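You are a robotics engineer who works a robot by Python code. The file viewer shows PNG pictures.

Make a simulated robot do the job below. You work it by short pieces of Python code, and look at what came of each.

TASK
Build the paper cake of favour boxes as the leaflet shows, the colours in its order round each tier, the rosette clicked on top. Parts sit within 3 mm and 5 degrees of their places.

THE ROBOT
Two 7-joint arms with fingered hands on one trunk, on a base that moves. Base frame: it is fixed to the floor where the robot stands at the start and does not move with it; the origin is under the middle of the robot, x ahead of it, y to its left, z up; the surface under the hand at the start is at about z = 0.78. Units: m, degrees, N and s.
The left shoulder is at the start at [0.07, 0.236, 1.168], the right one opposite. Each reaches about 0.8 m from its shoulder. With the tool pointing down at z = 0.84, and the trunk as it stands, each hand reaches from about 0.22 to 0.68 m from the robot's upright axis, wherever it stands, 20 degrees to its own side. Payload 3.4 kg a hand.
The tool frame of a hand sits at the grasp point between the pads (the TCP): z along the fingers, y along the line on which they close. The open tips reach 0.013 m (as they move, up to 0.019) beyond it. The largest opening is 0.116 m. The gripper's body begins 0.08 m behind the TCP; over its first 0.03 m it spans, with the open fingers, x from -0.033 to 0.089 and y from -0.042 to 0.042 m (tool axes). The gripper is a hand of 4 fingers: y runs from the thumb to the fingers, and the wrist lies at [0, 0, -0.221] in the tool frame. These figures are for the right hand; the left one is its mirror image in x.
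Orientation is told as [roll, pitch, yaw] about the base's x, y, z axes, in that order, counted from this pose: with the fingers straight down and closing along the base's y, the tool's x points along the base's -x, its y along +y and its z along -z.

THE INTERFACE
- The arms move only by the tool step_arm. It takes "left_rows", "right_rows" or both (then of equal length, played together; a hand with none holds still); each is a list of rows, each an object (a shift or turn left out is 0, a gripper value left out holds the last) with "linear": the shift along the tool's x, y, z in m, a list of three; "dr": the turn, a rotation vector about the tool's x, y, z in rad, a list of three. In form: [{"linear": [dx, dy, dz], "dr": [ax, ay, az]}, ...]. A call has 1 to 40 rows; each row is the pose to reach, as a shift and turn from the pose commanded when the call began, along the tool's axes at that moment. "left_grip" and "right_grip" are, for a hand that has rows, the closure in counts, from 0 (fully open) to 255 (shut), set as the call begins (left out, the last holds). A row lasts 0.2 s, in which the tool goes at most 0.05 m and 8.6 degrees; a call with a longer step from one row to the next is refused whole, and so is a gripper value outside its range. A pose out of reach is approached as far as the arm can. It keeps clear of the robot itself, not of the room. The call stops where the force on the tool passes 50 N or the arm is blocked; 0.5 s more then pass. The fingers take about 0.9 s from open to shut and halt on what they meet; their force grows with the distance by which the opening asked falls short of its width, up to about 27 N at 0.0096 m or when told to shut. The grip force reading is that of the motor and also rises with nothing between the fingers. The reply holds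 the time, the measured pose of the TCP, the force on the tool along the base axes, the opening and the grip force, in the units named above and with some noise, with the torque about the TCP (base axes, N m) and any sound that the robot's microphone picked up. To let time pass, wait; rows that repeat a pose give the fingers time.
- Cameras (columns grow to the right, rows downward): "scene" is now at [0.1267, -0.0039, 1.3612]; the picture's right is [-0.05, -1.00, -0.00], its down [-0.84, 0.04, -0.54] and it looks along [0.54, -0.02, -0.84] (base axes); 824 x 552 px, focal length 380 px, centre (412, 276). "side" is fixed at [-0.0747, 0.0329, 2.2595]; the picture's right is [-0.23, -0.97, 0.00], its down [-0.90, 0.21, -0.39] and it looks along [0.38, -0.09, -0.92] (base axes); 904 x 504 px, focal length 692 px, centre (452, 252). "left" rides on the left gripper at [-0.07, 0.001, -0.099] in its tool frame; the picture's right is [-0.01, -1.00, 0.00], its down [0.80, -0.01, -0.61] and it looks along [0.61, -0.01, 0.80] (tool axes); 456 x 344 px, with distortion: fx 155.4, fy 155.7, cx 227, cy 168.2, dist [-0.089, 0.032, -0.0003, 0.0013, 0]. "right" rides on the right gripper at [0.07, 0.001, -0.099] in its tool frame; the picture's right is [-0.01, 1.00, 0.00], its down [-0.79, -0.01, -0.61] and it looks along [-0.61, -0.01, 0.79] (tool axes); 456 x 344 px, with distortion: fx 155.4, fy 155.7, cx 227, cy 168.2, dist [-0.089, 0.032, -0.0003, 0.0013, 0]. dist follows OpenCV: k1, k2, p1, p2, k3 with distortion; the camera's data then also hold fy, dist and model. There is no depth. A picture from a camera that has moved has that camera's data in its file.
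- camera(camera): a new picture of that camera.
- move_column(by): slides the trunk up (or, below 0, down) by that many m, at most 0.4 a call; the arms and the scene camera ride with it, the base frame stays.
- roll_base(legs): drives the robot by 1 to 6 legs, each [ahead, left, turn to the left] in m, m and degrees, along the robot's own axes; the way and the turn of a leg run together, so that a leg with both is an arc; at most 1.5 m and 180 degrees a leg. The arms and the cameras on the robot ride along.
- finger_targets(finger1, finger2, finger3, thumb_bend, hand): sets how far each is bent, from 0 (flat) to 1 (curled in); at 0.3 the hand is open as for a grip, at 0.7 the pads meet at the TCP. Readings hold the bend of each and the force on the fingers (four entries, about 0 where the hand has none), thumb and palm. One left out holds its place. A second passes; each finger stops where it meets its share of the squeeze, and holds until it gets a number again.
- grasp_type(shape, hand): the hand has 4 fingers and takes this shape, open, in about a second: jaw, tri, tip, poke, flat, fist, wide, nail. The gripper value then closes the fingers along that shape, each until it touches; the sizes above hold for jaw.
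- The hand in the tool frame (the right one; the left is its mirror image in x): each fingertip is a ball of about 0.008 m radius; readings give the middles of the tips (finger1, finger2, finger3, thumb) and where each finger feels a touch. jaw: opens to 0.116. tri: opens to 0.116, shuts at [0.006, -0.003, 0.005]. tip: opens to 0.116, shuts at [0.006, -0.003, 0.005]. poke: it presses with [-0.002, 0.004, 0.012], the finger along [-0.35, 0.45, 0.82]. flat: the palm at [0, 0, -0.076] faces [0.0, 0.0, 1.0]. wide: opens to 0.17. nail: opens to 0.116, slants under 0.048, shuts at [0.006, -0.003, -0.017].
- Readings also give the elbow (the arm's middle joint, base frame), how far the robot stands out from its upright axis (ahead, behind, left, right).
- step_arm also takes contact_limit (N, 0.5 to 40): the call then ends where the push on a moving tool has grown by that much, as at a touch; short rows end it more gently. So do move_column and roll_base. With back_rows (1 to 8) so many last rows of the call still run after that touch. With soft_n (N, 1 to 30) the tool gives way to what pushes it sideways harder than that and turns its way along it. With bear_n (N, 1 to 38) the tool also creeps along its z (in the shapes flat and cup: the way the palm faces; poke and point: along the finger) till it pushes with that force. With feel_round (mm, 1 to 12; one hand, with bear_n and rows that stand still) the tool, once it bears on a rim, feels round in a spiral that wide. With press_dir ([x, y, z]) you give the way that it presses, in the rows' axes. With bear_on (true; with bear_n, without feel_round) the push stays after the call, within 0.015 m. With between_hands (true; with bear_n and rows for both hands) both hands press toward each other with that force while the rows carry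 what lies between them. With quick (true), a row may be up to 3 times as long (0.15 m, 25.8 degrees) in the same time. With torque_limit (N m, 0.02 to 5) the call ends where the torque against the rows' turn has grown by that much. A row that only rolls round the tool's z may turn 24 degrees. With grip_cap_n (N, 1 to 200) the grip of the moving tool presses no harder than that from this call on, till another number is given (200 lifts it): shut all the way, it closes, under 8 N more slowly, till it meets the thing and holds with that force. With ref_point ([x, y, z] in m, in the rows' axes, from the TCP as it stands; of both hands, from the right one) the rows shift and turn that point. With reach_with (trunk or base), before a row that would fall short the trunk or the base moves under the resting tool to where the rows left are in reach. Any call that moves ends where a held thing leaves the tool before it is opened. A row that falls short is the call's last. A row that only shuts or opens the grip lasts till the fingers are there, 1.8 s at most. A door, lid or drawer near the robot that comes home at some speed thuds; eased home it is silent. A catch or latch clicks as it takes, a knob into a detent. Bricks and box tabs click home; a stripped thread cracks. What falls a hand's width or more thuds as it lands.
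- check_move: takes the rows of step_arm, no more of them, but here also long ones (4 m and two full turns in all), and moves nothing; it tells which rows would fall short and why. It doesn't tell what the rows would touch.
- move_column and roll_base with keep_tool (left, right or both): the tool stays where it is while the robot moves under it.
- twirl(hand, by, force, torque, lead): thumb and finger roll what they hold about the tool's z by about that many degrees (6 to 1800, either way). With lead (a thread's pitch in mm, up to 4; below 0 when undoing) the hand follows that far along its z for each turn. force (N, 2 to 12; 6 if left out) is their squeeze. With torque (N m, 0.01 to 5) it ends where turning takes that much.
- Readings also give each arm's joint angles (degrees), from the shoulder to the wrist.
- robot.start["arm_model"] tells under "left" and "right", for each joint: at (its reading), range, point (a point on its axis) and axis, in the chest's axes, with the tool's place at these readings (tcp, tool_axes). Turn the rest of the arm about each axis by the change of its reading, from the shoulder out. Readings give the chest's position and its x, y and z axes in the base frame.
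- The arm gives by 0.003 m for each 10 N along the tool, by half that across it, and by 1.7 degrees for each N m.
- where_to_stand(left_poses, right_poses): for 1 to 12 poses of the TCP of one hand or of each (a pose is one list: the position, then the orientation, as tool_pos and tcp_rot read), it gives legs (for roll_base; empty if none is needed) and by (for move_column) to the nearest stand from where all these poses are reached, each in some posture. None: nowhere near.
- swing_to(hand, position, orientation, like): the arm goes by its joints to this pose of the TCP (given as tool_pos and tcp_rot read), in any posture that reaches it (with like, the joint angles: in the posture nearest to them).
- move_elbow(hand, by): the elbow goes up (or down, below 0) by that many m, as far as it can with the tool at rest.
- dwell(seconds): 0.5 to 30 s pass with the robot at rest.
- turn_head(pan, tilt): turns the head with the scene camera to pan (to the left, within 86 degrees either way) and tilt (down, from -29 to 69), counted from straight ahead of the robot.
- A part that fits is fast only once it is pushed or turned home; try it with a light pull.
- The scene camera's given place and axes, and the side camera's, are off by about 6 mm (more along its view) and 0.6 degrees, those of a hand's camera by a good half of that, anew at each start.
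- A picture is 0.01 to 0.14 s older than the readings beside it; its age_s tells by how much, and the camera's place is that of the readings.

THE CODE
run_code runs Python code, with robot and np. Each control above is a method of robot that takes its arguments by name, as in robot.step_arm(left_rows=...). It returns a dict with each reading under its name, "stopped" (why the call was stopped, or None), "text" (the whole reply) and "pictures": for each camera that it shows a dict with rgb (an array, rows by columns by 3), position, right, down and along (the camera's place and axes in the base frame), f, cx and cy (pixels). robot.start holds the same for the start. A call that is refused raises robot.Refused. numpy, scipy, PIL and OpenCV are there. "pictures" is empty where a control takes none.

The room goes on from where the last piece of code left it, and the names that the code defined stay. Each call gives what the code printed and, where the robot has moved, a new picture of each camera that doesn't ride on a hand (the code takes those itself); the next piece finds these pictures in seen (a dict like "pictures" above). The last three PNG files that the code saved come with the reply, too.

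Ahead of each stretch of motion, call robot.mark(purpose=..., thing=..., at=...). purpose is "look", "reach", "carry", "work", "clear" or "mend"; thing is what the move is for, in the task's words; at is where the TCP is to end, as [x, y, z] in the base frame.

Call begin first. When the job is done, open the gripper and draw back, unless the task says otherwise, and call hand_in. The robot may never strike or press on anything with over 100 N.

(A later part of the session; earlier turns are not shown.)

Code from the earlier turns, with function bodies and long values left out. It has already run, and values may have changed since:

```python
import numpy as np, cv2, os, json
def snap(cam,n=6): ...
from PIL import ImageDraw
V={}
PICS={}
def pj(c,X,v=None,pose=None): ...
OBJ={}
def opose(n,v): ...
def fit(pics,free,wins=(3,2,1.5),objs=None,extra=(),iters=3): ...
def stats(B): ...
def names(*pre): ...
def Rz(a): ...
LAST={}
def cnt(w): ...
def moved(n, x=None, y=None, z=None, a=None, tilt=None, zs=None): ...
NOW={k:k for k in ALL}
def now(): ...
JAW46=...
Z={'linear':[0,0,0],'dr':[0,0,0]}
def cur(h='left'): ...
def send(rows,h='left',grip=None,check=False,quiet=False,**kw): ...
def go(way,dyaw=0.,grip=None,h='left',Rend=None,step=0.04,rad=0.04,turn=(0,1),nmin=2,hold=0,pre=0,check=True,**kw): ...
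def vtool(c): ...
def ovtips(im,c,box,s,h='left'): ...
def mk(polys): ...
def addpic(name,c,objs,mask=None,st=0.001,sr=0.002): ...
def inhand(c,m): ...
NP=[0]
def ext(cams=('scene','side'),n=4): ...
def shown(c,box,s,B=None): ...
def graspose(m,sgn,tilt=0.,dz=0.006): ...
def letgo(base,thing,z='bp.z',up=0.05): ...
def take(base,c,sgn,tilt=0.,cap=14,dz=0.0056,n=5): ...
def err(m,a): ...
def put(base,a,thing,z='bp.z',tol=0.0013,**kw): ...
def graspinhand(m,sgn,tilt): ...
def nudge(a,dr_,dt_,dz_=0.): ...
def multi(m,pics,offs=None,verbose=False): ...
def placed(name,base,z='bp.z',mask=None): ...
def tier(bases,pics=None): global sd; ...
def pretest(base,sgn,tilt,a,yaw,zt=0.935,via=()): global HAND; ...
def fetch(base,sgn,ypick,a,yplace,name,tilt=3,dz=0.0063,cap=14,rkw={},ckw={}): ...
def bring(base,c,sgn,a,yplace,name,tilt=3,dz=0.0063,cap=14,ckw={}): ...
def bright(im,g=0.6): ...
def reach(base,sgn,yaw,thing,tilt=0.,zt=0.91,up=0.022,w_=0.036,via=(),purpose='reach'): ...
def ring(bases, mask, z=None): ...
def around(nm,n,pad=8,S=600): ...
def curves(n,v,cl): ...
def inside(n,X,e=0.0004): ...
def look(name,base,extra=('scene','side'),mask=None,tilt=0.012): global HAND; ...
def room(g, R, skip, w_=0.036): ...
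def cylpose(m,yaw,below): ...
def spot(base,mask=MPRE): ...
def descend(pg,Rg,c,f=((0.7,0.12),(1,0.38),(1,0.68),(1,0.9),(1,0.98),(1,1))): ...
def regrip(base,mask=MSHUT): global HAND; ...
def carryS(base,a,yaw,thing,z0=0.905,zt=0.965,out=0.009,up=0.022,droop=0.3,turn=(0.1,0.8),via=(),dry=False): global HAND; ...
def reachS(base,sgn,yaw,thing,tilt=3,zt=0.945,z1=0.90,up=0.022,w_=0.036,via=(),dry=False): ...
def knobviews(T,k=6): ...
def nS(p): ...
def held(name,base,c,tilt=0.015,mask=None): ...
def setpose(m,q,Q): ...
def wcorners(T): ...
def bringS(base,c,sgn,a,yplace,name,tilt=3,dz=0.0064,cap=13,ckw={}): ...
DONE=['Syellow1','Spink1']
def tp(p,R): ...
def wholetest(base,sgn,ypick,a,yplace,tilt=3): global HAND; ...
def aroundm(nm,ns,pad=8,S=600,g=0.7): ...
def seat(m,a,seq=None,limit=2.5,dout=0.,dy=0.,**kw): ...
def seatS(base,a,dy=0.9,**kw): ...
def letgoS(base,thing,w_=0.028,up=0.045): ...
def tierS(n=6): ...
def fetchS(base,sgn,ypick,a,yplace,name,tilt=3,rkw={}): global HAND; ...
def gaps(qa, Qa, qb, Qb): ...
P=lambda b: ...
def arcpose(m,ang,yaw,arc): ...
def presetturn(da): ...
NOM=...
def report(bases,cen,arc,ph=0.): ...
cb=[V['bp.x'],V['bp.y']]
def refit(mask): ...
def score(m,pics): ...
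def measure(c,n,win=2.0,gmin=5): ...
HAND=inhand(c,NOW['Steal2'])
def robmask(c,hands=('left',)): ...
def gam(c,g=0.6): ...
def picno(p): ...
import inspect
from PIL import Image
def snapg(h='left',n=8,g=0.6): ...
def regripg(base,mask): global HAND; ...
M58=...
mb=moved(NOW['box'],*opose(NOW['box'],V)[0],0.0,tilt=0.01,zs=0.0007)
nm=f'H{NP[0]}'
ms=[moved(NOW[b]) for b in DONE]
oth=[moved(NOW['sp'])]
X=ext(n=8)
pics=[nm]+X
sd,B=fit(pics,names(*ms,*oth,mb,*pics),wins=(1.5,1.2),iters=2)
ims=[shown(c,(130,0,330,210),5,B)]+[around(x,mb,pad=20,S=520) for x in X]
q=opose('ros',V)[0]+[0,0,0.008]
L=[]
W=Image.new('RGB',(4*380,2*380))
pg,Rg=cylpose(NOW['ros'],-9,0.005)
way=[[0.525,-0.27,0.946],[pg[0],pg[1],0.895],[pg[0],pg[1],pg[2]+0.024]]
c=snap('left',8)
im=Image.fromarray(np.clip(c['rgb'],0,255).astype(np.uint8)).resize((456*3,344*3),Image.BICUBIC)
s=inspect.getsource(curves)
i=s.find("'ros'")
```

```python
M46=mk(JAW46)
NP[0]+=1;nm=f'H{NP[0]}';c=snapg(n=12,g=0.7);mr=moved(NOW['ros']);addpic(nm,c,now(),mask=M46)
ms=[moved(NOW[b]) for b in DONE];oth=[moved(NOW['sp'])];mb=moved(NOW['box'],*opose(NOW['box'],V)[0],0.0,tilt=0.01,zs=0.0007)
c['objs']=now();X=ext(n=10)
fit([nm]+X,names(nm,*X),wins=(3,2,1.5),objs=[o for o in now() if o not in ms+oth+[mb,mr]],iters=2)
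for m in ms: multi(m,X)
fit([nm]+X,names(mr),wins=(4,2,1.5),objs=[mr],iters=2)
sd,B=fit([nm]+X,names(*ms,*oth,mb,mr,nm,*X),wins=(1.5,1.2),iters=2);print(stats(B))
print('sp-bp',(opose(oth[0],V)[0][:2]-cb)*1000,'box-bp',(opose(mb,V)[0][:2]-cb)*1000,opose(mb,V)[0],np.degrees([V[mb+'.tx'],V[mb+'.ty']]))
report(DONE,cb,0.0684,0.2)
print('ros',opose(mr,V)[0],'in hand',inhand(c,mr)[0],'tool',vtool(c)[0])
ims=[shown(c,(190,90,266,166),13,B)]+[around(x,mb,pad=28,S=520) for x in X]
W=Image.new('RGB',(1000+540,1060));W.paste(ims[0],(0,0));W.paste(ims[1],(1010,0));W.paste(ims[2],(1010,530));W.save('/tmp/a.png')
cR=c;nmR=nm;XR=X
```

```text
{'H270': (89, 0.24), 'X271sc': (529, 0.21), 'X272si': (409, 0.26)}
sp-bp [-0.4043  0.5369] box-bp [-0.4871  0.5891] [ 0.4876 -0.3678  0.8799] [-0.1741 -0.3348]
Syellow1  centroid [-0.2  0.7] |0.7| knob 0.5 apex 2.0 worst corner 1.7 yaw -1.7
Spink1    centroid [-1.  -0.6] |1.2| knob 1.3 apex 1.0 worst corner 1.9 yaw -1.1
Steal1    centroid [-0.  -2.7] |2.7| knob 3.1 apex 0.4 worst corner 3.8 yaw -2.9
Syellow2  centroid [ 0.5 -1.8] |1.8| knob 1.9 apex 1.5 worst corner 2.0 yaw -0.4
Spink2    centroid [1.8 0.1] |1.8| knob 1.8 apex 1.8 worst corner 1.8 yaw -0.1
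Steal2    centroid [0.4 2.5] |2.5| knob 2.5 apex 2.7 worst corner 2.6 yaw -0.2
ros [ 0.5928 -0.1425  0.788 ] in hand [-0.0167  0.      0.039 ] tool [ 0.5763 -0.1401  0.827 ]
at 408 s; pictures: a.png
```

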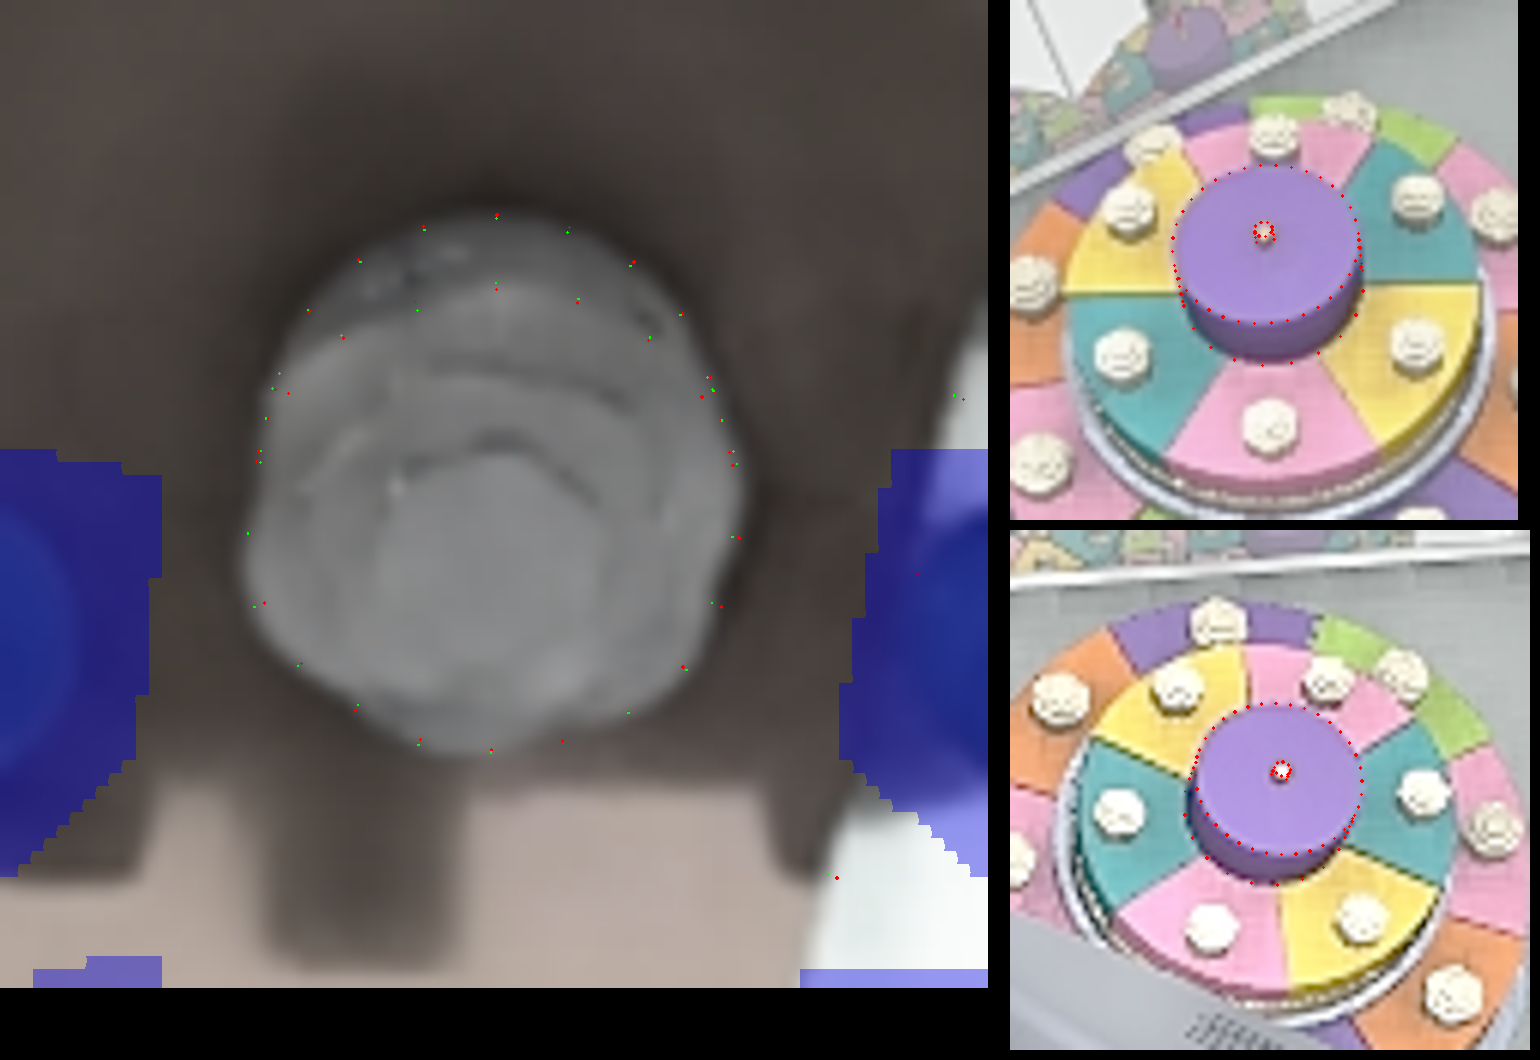

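```python
def hist(b,n=12):
    ks=sorted([k for k in OBJ if k.split('#')[0]==b and '#' in k],key=lambda k:int(k.split('#')[1]))[-n:]
    for k in ks:
        ps=[p for p in PICS if k in PICS[p]['objs']]
        q=opose(k,V)[0];print('  ',k,((q[:2]-cb)*1000).round(2),round(float(np.degrees(V[k+'.a'])),1) if k+'.a' in V else '',ps[:4])
for b in DONE+['sp']: print(b);hist(b,6)
```

```text
Syellow1
   Syellow1#24 [51. 20.] 18.9 ['H242', 'X243sc', 'X244si']
   Syellow1#25 [50.94 20.25] 19.1 ['H245', 'X246sc', 'X247si']
   Syellow1#26 [50.87 20.23] 19.3 ['H248', 'X249sc', 'X250si', 'H251']
   Syellow1#27 [50.85 20.63] 19.2 ['X252sc', 'X253si', 'H254', 'H255']
   Syellow1#28 [50.62 20.34] 19.1 ['H267', 'X268sc', 'X269si']
   Syellow1#29 [50.94 20.23] 19.5 ['H270', 'X271sc', 'X272si']
Spink1
   Spink1#23 [ 41.84 -34.39] -39.1 ['H242', 'X243sc', 'X244si']
   Spink1#24 [ 41.69 -34.14] -39.2 ['H245', 'X246sc', 'X247si']
   Spink1#25 [ 41.74 -34.48] -39.2 ['H248', 'X249sc', 'X250si', 'H251']
   Spink1#26 [ 41.93 -35.07] -39.0 ['X252sc', 'X253si', 'H254', 'H255']
   Spink1#27 [ 41.48 -34.53] -39.2 ['H267', 'X268sc', 'X269si']
   Spink1#28 [ 41.55 -34.48] -39.9 ['H270', 'X271sc', 'X272si']
Steal1
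   Steal1#26 [ -8.89 -54.55] -98.9 ['H242', 'X243sc', 'X244si']
   Steal1#27 [ -9.71 -54.35] -99.8 ['H245', 'X246sc', 'X247si']
   Steal1#28 [ -8.81 -54.53] -99.2 ['H248', 'X249sc', 'X250si', 'H251']
   Steal1#29 [ -8.4  -54.72] -99.0 ['X252sc', 'X253si', 'H254', 'H255']
   Steal1#30 [-11.09 -53.82] -100.9 ['H267', 'X268sc', 'X269si']
   Steal1#31 [-11.52 -53.83] -101.7 ['H270', 'X271sc', 'X272si']
Syellow2
   Syellow2#20 [-52.12 -18.45] -159.5 ['H242', 'X243sc', 'X244si']
   Syellow2#21 [-52.32 -18.37] -159.5 ['H245', 'X246sc', 'X247si']
   Syellow2#22 [-52.22 -18.22] -159.2 ['H248', 'X249sc', 'X250si', 'H251']
   Syellow2#23 [-52.5  -18.31] -159.2 ['X252sc', 'X253si', 'H254', 'H255']
   Syellow2#24 [-52.42 -18.12] -159.7 ['H267', 'X268sc', 'X269si']
   Syellow2#25 [-52.45 -18.38] -159.2 ['H270', 'X271sc', 'X272si']
Spink2
   Spink2#18 [-43.88  35.44] 141.1 ['H242', 'X243sc', 'X244si']
   Spink2#19 [-44.07  35.09] 140.5 ['H245', 'X246sc', 'X247si']
   Spink2#20 [-44.26  35.77] 141.5 ['H248', 'X249sc', 'X250si', 'H251']
   Spink2#21 [-44.35  35.41] 141.6 ['X252sc', 'X253si', 'H254', 'H255']
   Spink2#22 [-44.34  35.57] 141.9 ['H267', 'X268sc', 'X269si']
   Spink2#23 [-44.28  35.54] 141.1 ['H270', 'X271sc', 'X272si']
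Steal2
   Steal2#25 [ 7.7  54.74] 81.4 []
   Steal2#26 [ 6.96 54.98] 80.4 ['H245', 'X246sc', 'X247si']
   Steal2#27 [ 6.63 54.73] 80.4 ['H248', 'X249sc', 'X250si', 'H251']
   Steal2#28 [ 6.34 54.81] 82.4 ['X252sc', 'X253si', 'H254', 'H255']
   Steal2#29 [ 6.17 54.78] 81.1 ['H267', 'X268sc', 'X269si']
   Steal2#30 [ 6.09 55.16] 81.0 ['H270', 'X271sc', 'X272si']
sp
   sp#16 [-0.41  0.91]  ['H242', 'X243sc', 'X244si']
   sp#17 [-0.38  0.95]  ['H245', 'X246sc', 'X247si']
   sp#18 [-0.4   0.94]  ['H248', 'X249sc', 'X250si', 'H251']
   sp#19 [-0.42  0.68]  ['X252sc', 'X253si', 'H254', 'H255']
   sp#20 [-0.59  0.83]  ['H267', 'X268sc', 'X269si']
   sp#21 [-0.4   0.54]  ['H270', 'X271sc', 'X272si']
at 408 s; pictures: none, as the robot has not moved
```

```python
def ortho(p,z,half=0.08,S=700,cen=None):
    c=PICS[p];cen=cb if cen is None else cen
    g=np.linspace(half,-half,S);Xg,Yg=np.meshgrid(g,g,indexing='ij')
    P_=np.stack([Xg+cen[0],Yg+cen[1],np.full_like(Xg,z)],-1).reshape(-1,3)
    u=pj(c,P_).reshape(S,S,2).astype(np.float32)-0.5
    im=Image.fromarray(cv2.remap(c['rgb'],u[...,0],u[...,1],cv2.INTER_CUBIC));d=ImageDraw.Draw(im)
    k=S/2/half;f=lambda x,y:(S/2-y*k,S/2-x*k)
    for a in np.arange(6)*60-8.8:
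        for rr in np.arange(0.012,0.078,0.004):
            x,y=f(rr*np.cos(np.radians(a)),rr*np.sin(np.radians(a)));d.ellipse([x-1.2,y-1.2,x+1.2,y+1.2],fill=(255,0,0))
    for a in np.arange(0,360,4):
        x,y=f(0.0684*np.cos(np.radians(a)),0.0684*np.sin(np.radians(a)));d.ellipse([x-1.2,y-1.2,x+1.2,y+1.2],fill=(255,0,0))
    return im
W=Image.new('RGB',(1410,1410))
for i,p in enumerate(['X252sc','X271sc','X253si','X272si']): W.paste(ortho(p,0.8788),(i%2*710,i//2*710))
W.save('/tmp/a.png')
```

```text
at 408 s; pictures: a.png
```

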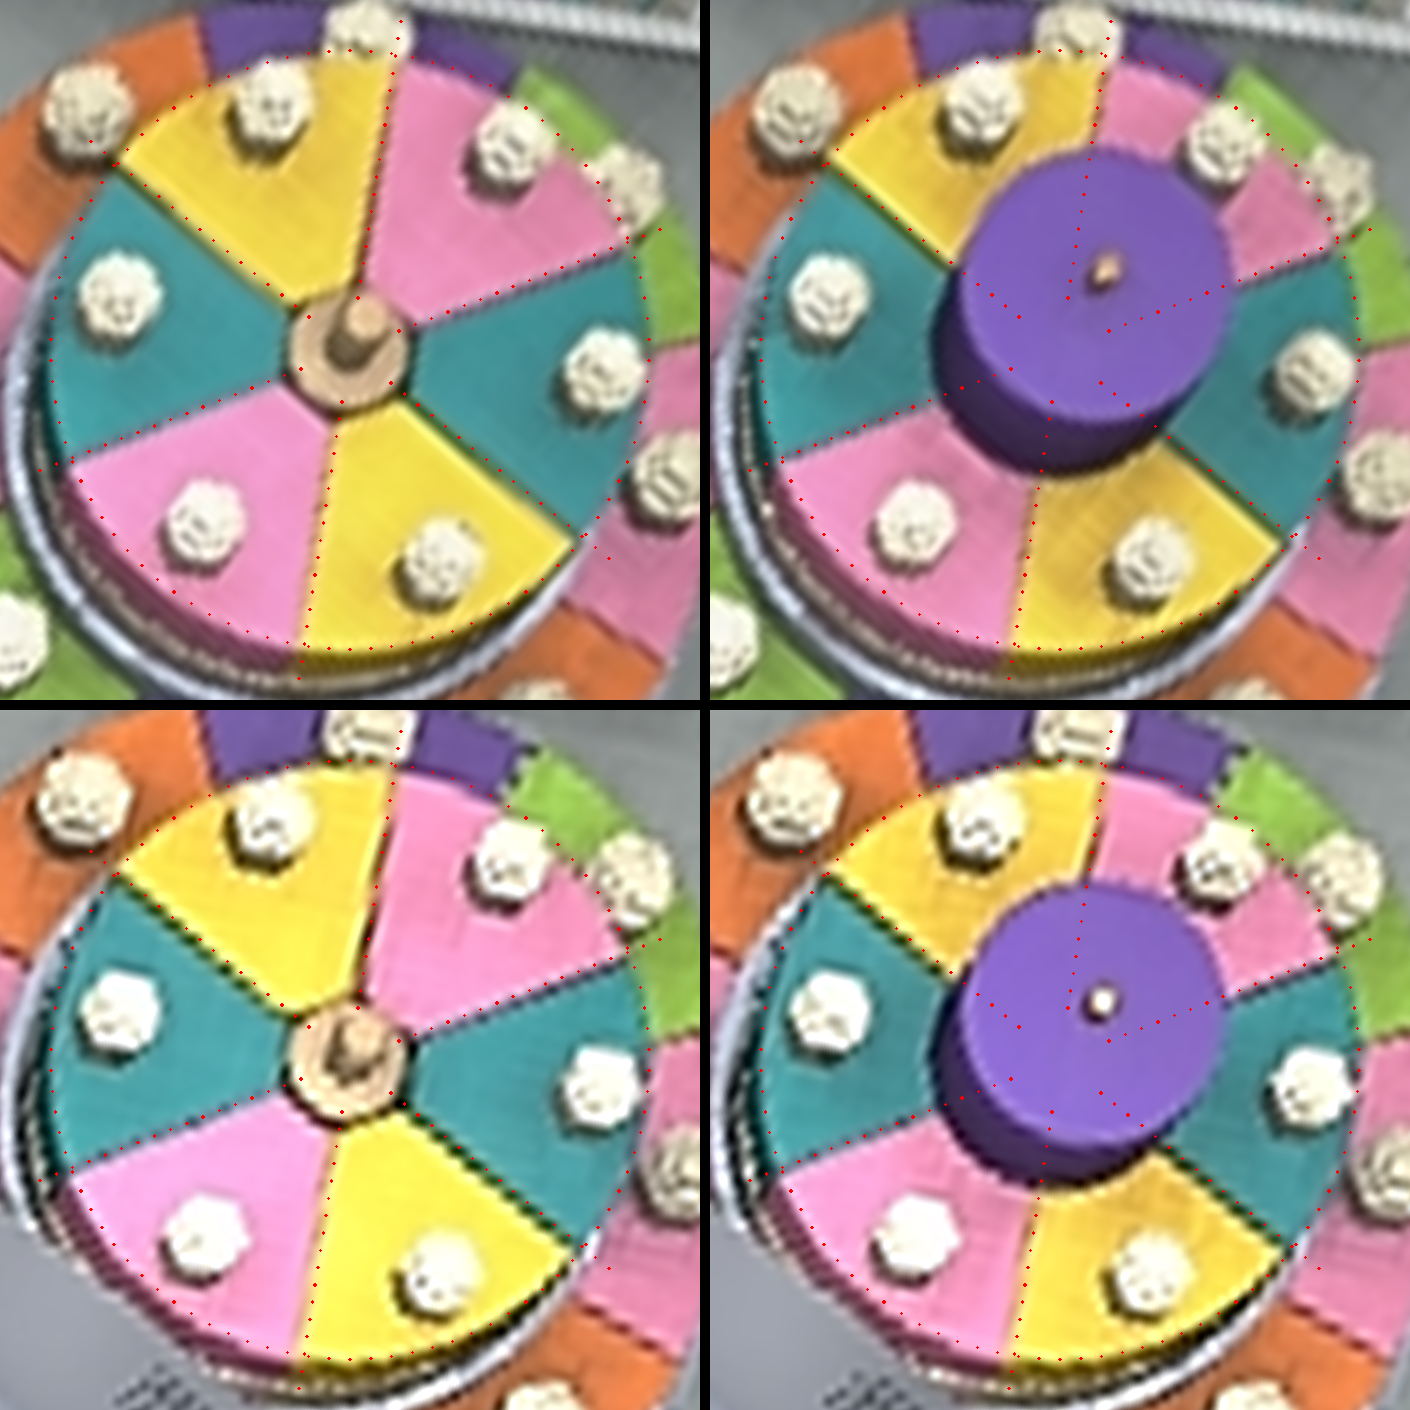

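```python
from scipy import ndimage as ndi
def knobs(p,z,rad,angs,thr=0.5,half=0.0135):
    c=PICS[p];out=[]
    for a in angs:
        cen=cb+rad*np.array([np.cos(np.radians(a)),np.sin(np.radians(a))]);S=136
        g=np.linspace(-half,half,S);Xg,Yg=np.meshgrid(g,g,indexing='ij')
        P_=np.stack([Xg+cen[0],Yg+cen[1],np.full_like(Xg,z)],-1).reshape(-1,3)
        u=pj(c,P_).reshape(S,S,2).astype(np.float32)-0.5
        I=cv2.remap(c['img'].astype(np.float32),u[...,0],u[...,1],cv2.INTER_CUBIC)
        # whiteness: the least channel
        w=I.min(-1);R_=np.hypot(Xg,Yg);inn=np.median(w[R_<0.005]);
        # edge by radial profiles of colour distance from the knob's white
        ref=np.median(I[R_<0.005],0);D=np.linalg.norm(I-ref,axis=-1)
        pts=[]
        for t in np.radians(np.arange(0,360,10)):
            rr=np.arange(0.005,0.0125,0.0001);pr=ndi.map_coordinates(D,[(rr*np.cos(t)+half)/(2*half)*(S-1),(rr*np.sin(t)+half)/(2*half)*(S-1)],order=1)
            top=pr.max()
            if top<50: continue
            k=np.argmax(pr>0.5*top);pts.append([rr[k]*np.cos(t),rr[k]*np.sin(t)])
        pts=np.array(pts)
        from scipy.optimize import least_squares
        s=least_squares(lambda v:(np.linalg.norm(pts-v[:2],axis=1)-v[2])*1000,[0,0,0.0083],loss='soft_l1',f_scale=0.3,x_scale=0.001)
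        out.append([*(s.x*1000),len(pts)])
    return np.array(out)
angs=[NOM[b]+0.2 for b in DONE];print(angs,V['S.R'],V['S.rk'],{k:V[k] for k in V if k.startswith('S.')})
rk=0.0684-V['S.R']+V['S.rk']
np.set_printoptions(suppress=True)
for p in ['X252sc','X271sc','X253si','X272si']:
    K=knobs(p,0.8925,rk,angs);print(p,'mean',K[:,:2].mean(0).round(2));print(K.round(1).tolist())
```

```text
[21.2, -38.8, -98.8, -158.8, 141.2, 81.2] 0.0673907711094699 0.05400483842660499 {'S.R': np.float64(0.0673907711094699), 'S.r0': np.float64(0.01370513839410714), 'S.h': np.float64(0.03577705083736777), 'S.rk': np.float64(0.05400483842660499), 'S.kr': np.float64(0.008482139125604766), 'S.kh': np.float64(0.009990964495055725), 'S.g': np.float64(-6.06422004123967e-05), 'S.dal': np.float64(0.0007231496809091908)}
X252sc mean [-2.01  1.42]
[[-2.1, 1.0, 8.6, 36.0], [-1.8, 1.7, 7.6, 36.0], [-2.1, 0.8, 8.0, 36.0], [-1.5, 2.3, 7.8, 36.0], [-2.1, 1.6, 8.3, 36.0], [-2.4, 1.1, 8.4, 36.0]]
X271sc mean [-2.03  1.3 ]
[[-1.8, 1.1, 8.4, 36.0], [-1.1, 0.7, 6.8, 36.0], [-2.2, 0.2, 7.4, 36.0], [-2.1, 2.6, 8.5, 36.0], [-2.5, 1.8, 8.6, 36.0], [-2.5, 1.4, 8.2, 36.0]]
X253si mean [-2.15  1.58]
[[-1.2, 1.1, 9.0, 36.0], [-2.2, 1.5, 8.4, 36.0], [-2.8, 1.0, 8.7, 36.0], [-1.9, 2.6, 8.4, 36.0], [-2.1, 1.9, 8.8, 36.0], [-2.7, 1.2, 8.8, 36.0]]
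X272si mean [-2.09  1.39]
[[-1.2, 1.0, 8.9, 36.0], [-1.6, 0.7, 7.7, 36.0], [-2.8, 1.0, 8.6, 36.0], [-2.0, 2.6, 8.4, 36.0], [-2.1, 1.7, 8.7, 36.0], [-2.8, 1.3, 8.8, 36.0]]
at 408 s; pictures: none, as the robot has not moved
```

```python
for a in 'xya': V[NOW['Steal1']+'.'+a]=V['Steal1#28.'+a]
pg,Rg=cylpose(NOW['ros'],-9,0.005)
r=descend(pg,Rg,cR)
def spotg(base,mask,g=0.7):
    NP[0]+=1;nm=f'H{NP[0]}';c=snapg(n=10,g=g);old=NOW[base];m=moved(old);addpic(nm,c,now(),mask=mask)
    sd,B=fit([nm],names(nm,m),wins=(4,2,1.5,1.2));n=sum(len(b['i']) for b in B if b['n']==m)
    print(stats(B),'points on it',n,'moved by',[round(float(V[m+'.'+a]-V[old+'.'+a])*1000,1) for a in 'xy'],'tool-cmd',(vtool(c)[0]-cur()[0])*1000,'in hand',inhand(c,m)[0])
    return m,c,B
m,c,B=spotg('ros',M46)
print(LAST['left_fingertips'])
ovtips(shown(c,(170,95,290,195),10,B),c,(170,95,290,195),10).save('/tmp/a.png')
```

```text
t 409.5 pos [0.5744, -0.141, 0.8045] cmd [ 0.5731 -0.1404  0.8039] rot [0.1, 0.1, -8.9] F [-0.3, -0.5, -0.1] w 0.0456 ff [0.1, 0.0, 0.1, 0.0, 0.0, 0.0] q [46.5, 52.4, -82.9, 88.9, -117.6, 62.6, -19.0] 
{'H273': (66, 0.21)} points on it 33 moved by [-0.1, -0.4] tool-cmd [ 1.7221 -0.367   0.2992] in hand [-0.018   0.0007  0.0162]
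[[-0.0201, 0.0319, 0.0044], [0.0192, 0.0316, 0.0037], [0.0189, -0.032, 0.0043], [-0.0182, -0.0303, 0.0044]]
at 410 s; pictures: scene, side, a.png
```

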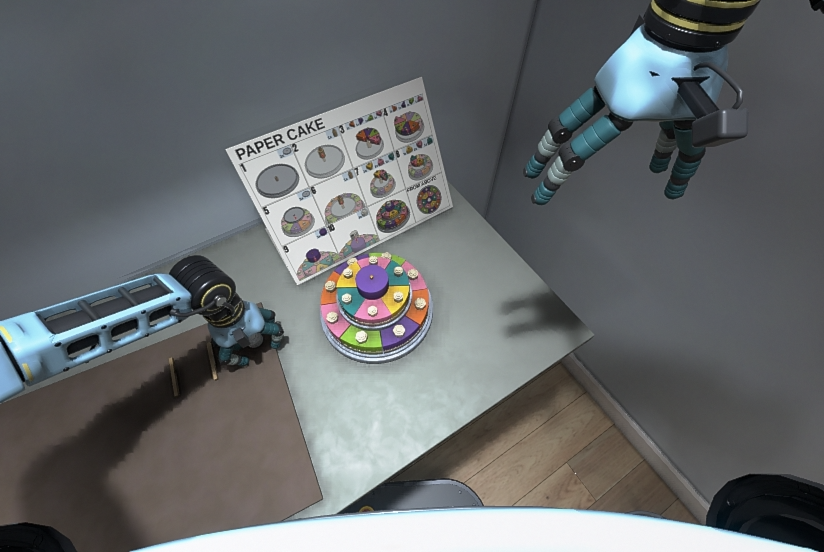

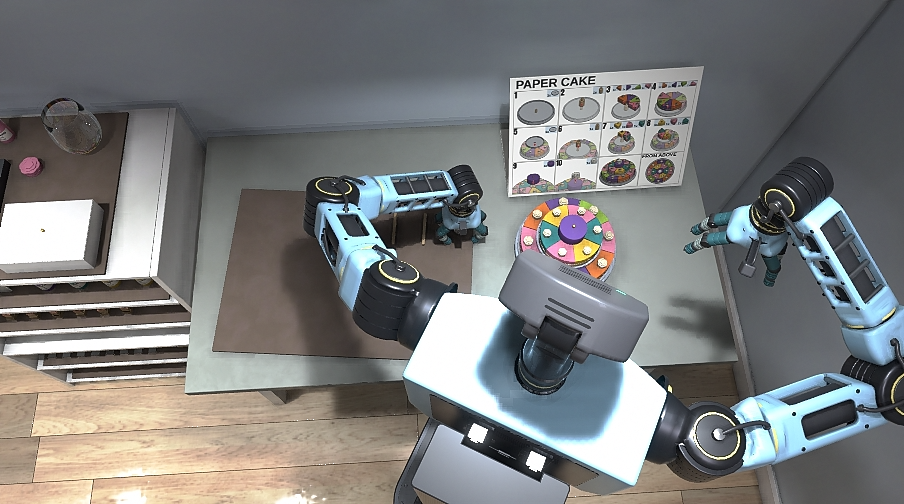

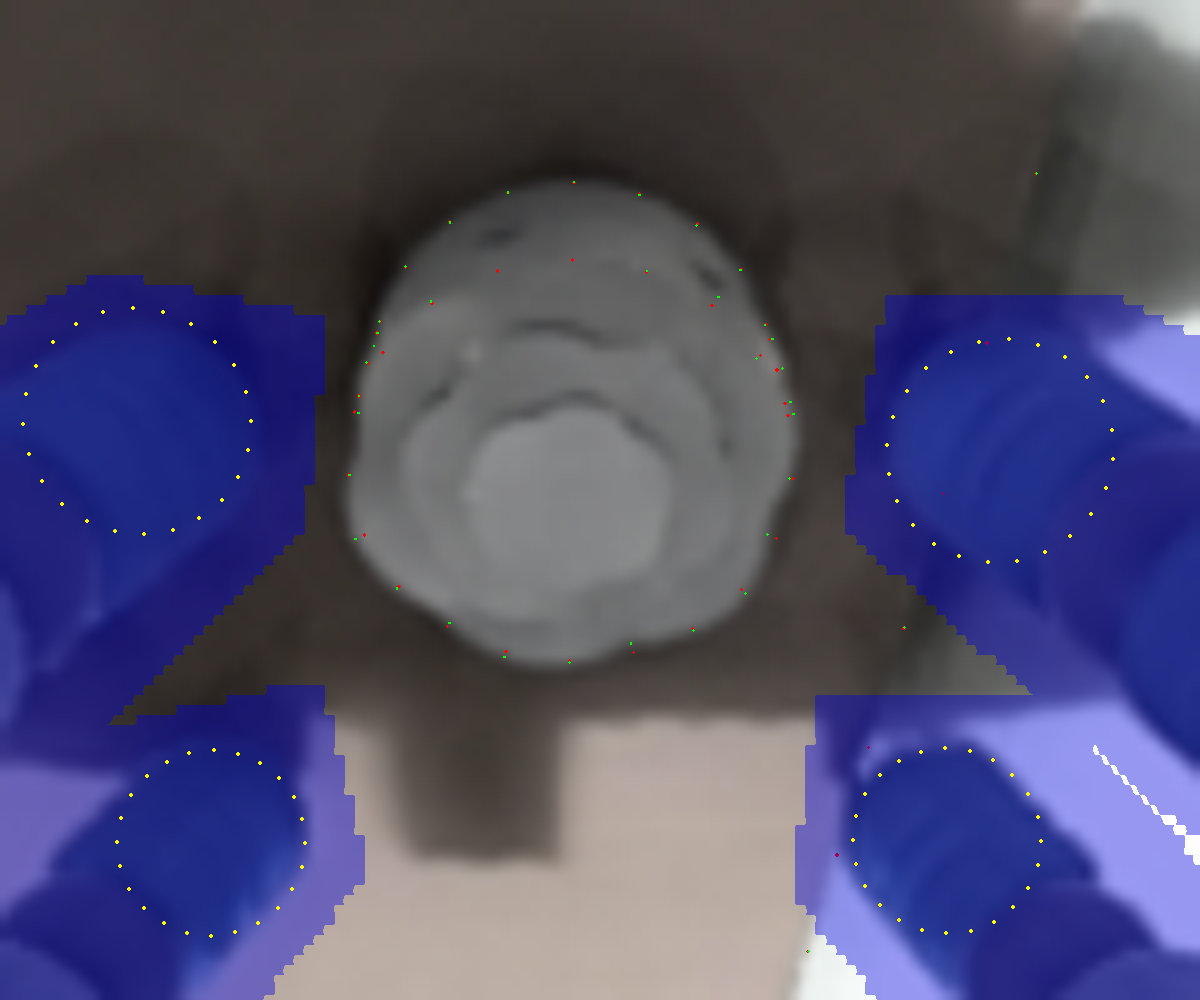

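```python
r=send([Z]*5,grip=255,grip_cap_n=14)
print(LAST['left_fingertips'],r.get('left_touch'))
c=snap('left',8);im=Image.fromarray(np.clip(c['rgb'],0,255).astype(np.uint8)).resize((456*3,344*3),Image.BICUBIC); bright(im,0.7).save('/tmp/a.png')
```

```text
t 411.8 pos [0.5744, -0.1411, 0.8045] cmd [ 0.5731 -0.1404  0.8039] rot [0.0, 0.0, -8.9] F [-0.2, 0.4, 0.1] w 0.0225 ff [3.0, 0.0, 0.1, 0.0, 3.0, 0.1] q [46.5, 52.4, -82.9, 88.9, -117.7, 62.6, -19.0] 
[[-0.0191, 0.0202, 0.0047], [0.0185, 0.0174, 0.0039], [0.019, -0.0081, 0.003], [-0.0194, -0.021, 0.0041]] [[-0.0188, 0.0149, 0.0052], None, None, [-0.0177, -0.0147, 0.0039]]
at 412 s; pictures: scene, side, a.png
```

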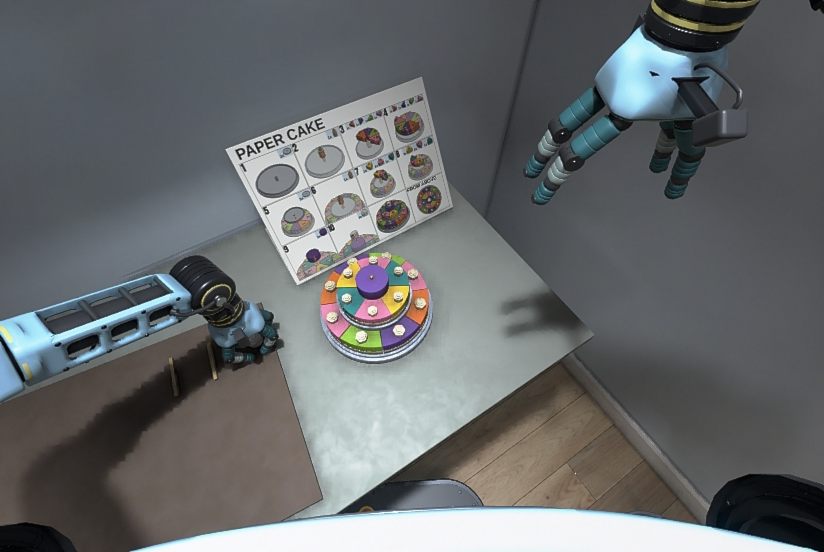

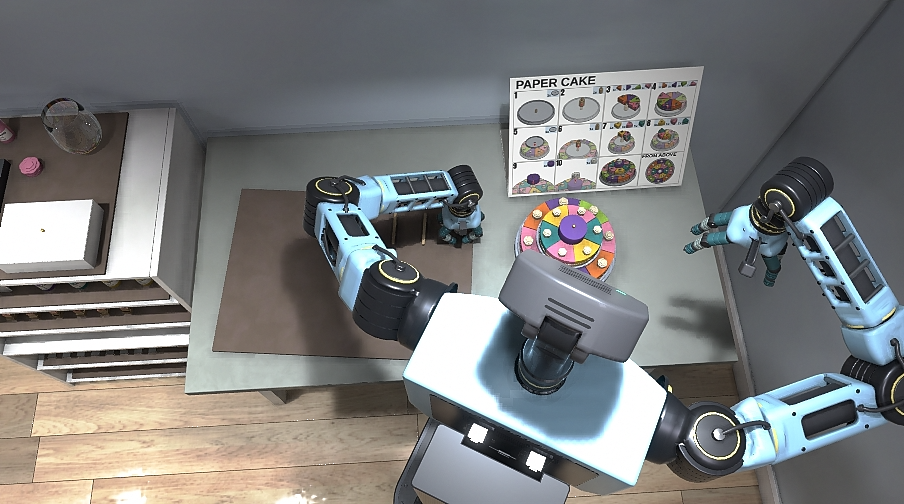

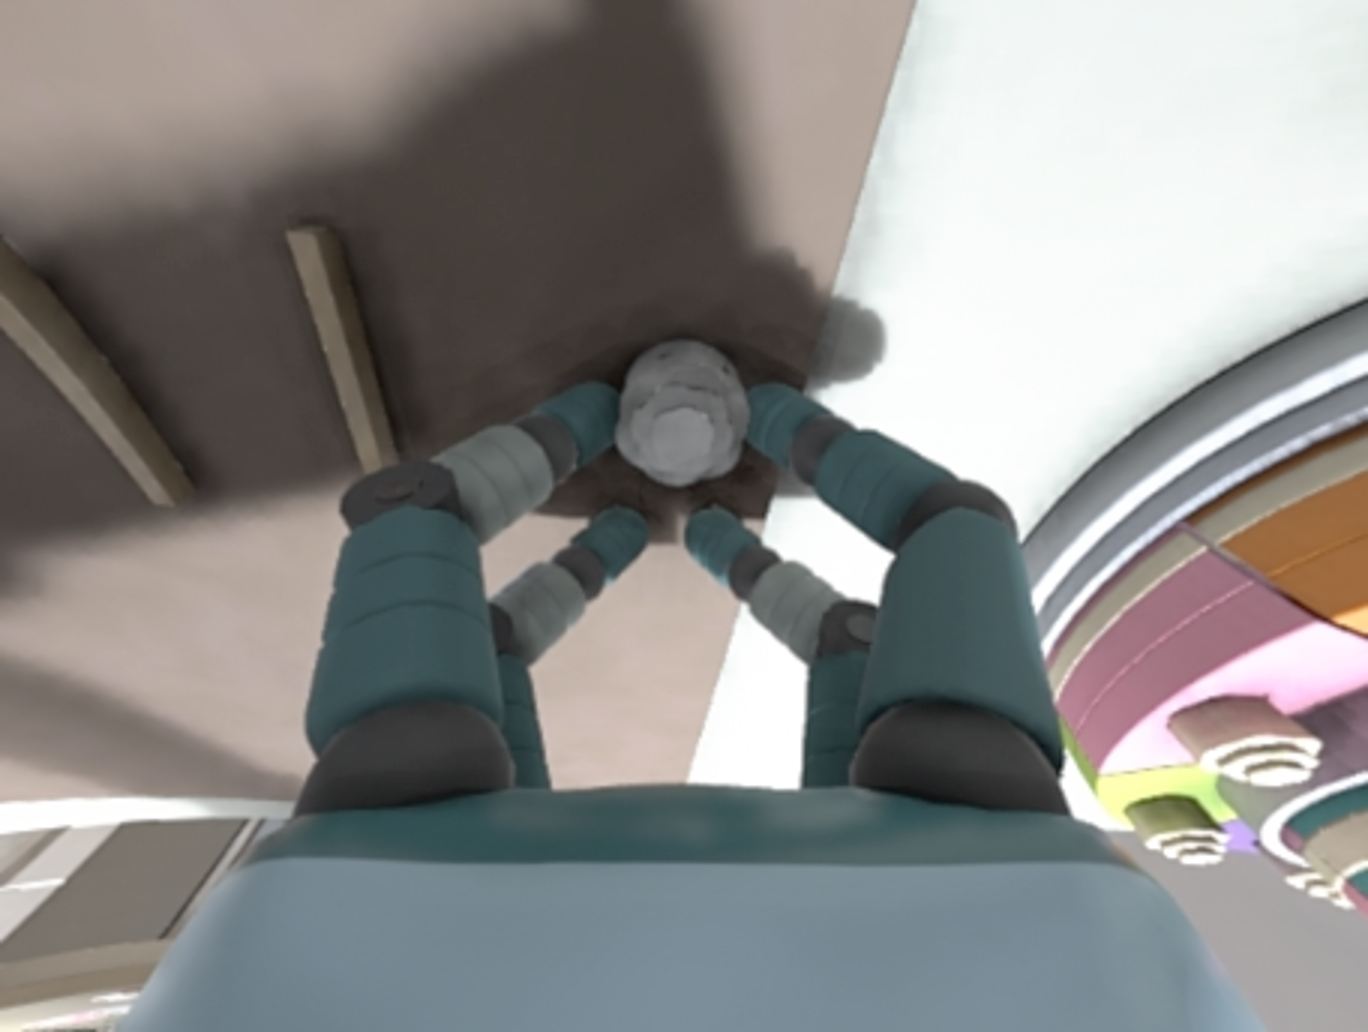

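```python
ROSP=[[(0,1032),(290,820),(305,700),(335,485),(430,445),(565,378),(612,378),(622,400),(618,440),(570,485),(500,545),(490,590),(600,500),(650,505),(655,545),(540,670),(555,780),(800,780),(800,670),(680,550),(682,505),(730,500),(865,590),(880,555),(745,440),(742,395),(760,378),(800,378),(1020,495),(1070,790),(1300,1032)]]
MROS=mk(ROSP)
m,c,B,nm=regripg('ros',MROS)
shown(c,(190,100,266,176),13,B).save('/tmp/a.png')
rr=robot.camera(camera='left');print(rr['text'][:1800])
```

```text
{'H274': (75, 0.32)} shifted [-0.2, -0.3] in hand [-0.0179  0.0004  0.0161] [ 0.2048 -0.0018 -9.0323]
taken
at 412 s; pictures: a.png
```

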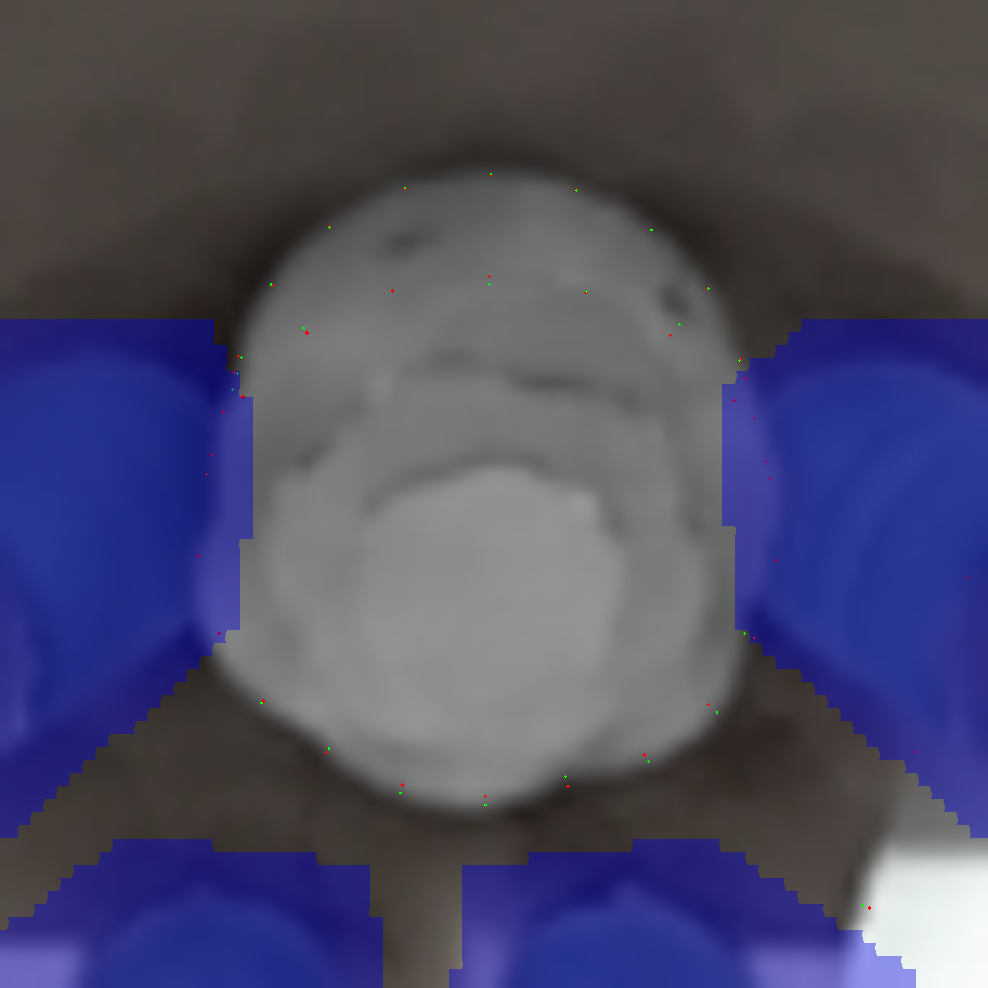

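```python
qb=opose(NOW['box'],V)[0];pin=qb[:2].copy();print(qb)
tgt=np.array([*pin,0.9215])-Rg@HAND[0]
robot.mark(purpose='carry',thing='rosette',at=[float(tgt[0]),float(tgt[1]),float(tgt[2]-0.014)])
p0=cur()[0]
way=[[p0[0],p0[1],0.87],[0.53,-0.24,0.955],[tgt[0],tgt[1],0.958],list(tgt)]
r=go(way,Rend=Rg,rad=0.035,step=0.034)
print(LAST['left_fingertips'],r.get('left_touch'))
c=snap('left',8);im=Image.fromarray(np.clip(c['rgb'],0,255).astype(np.uint8)).resize((456*3,344*3),Image.BICUBIC); bright(im,0.8).save('/tmp/a.png')
```

```text
[ 0.4876 -0.3678  0.8799]
t 415.5 pos [0.4715, -0.3651, 0.9372] cmd [ 0.4699 -0.3654  0.9376] rot [0.1, 0.0, -8.9] F [0.5, 0.2, 0.1] w 0.0176 ff [12.0, 0.1, 0.0, 0.0, 11.9, 0.1] q [63.6, 17.7, -80.8, 80.4, -115.0, 86.4, 0.8] 
[[-0.0189, 0.0196, 0.004], [0.0191, 0.0066, 0.004], [0.0193, -0.0024, 0.0042], [-0.0191, -0.0199, 0.0032]] [[-0.0187, 0.0149, 0.0036], None, None, [-0.0189, -0.015, 0.0042]]
at 416 s; pictures: scene, side, a.png
```

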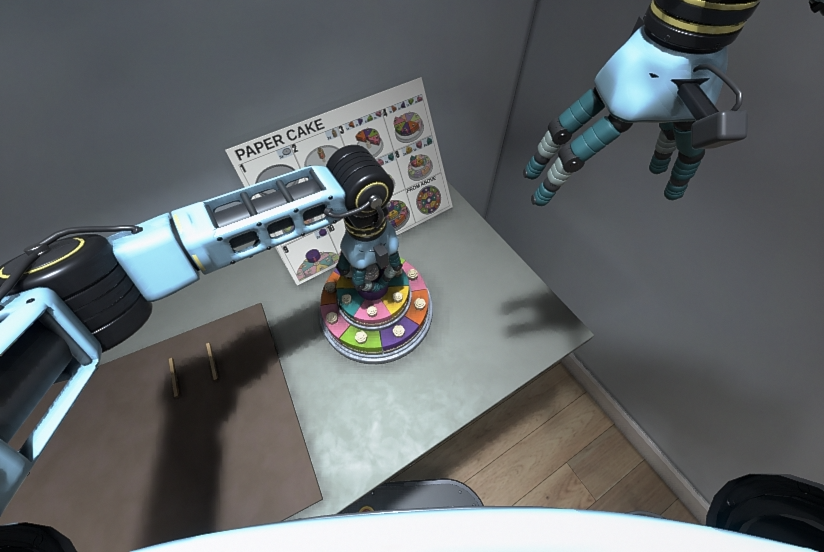

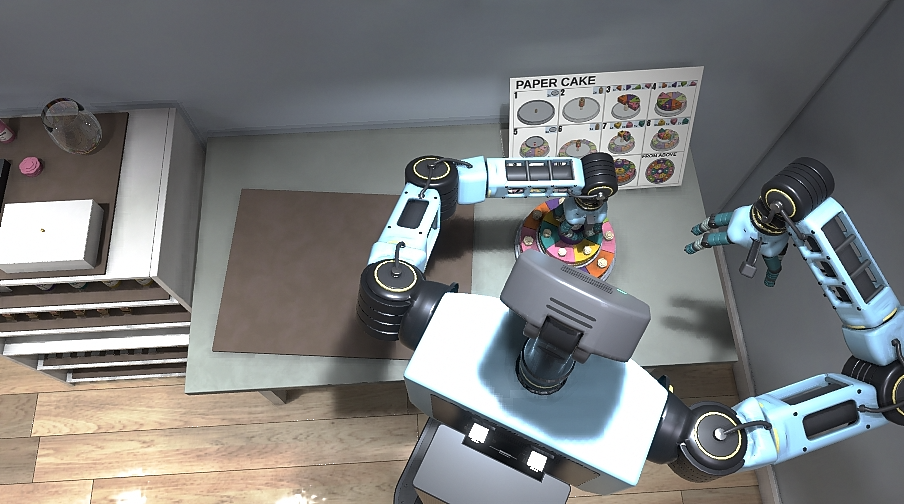

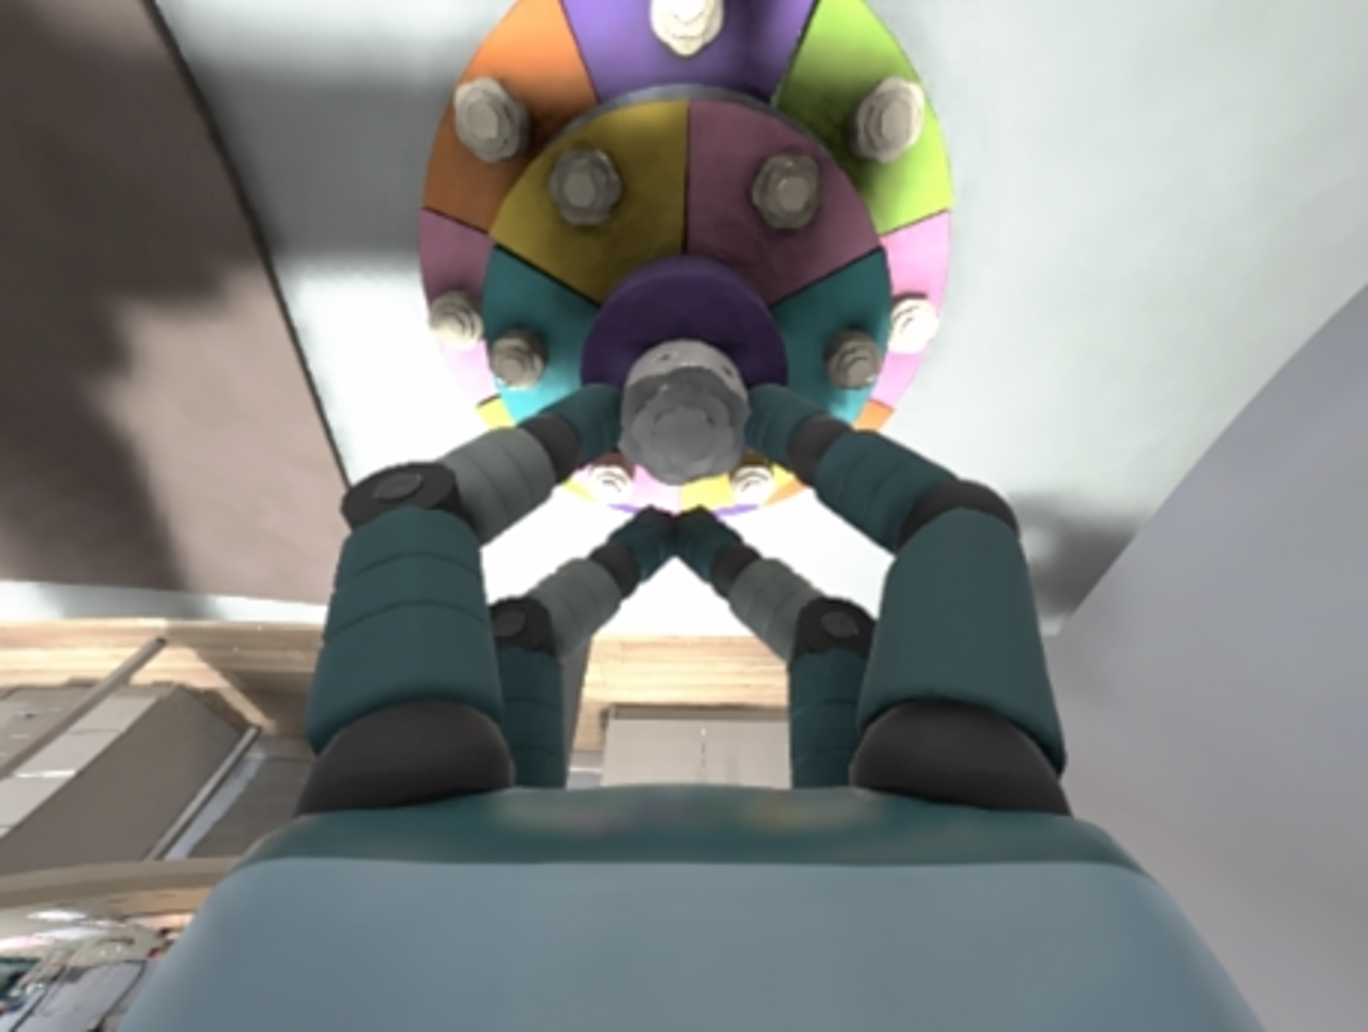

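```python
ROSP2=[[(0,1032),(290,820),(305,700),(335,485),(430,445),(565,378),(612,378),(622,400),(618,440),(570,485),(500,545),(490,590),(620,505),(650,500),(730,500),(865,590),(880,555),(745,440),(742,395),(760,378),(800,378),(1020,495),(1070,790),(1300,1032)]]
MROS2=mk(ROSP2)
H0=(HAND[0].copy(),HAND[1].copy())
NP[0]+=1;nm=f'H{NP[0]}'
m,c,X,B=look(nm,'ros',mask=MROS2,tilt=0.01)
print('ros-pin',(opose(m,V)[0][:2]-pin)*1000)
ims=[shown(c,(160,30,300,175),7,B)]+[around(x,NOW['box'],pad=14,S=520) for x in X]
W=Image.new('RGB',(1000+540,1060));W.paste(ims[0],(0,0));W.paste(ims[1],(1010,0));W.paste(ims[2],(1010,530));W.save('/tmp/a.png')
```

```text
{'H275': (233, 0.38), 'X276sc': (381, 0.2), 'X277si': (242, 0.26)} [11, 8, 8, 10, 10, 5] sd [0.3, 0.3, 0.5, 9.6, 9.2]
  tool [ 0.4713 -0.3654  0.9374] in hand [-0.018   0.0001  0.0153] [ 0.3825 -0.1643 -8.9808]
   ros#4 [ 0.4891 -0.3681  0.9221] tilt [-0.2454 -0.0806]
ros-pin [ 1.441 -0.283]
at 416 s; pictures: a.png
```

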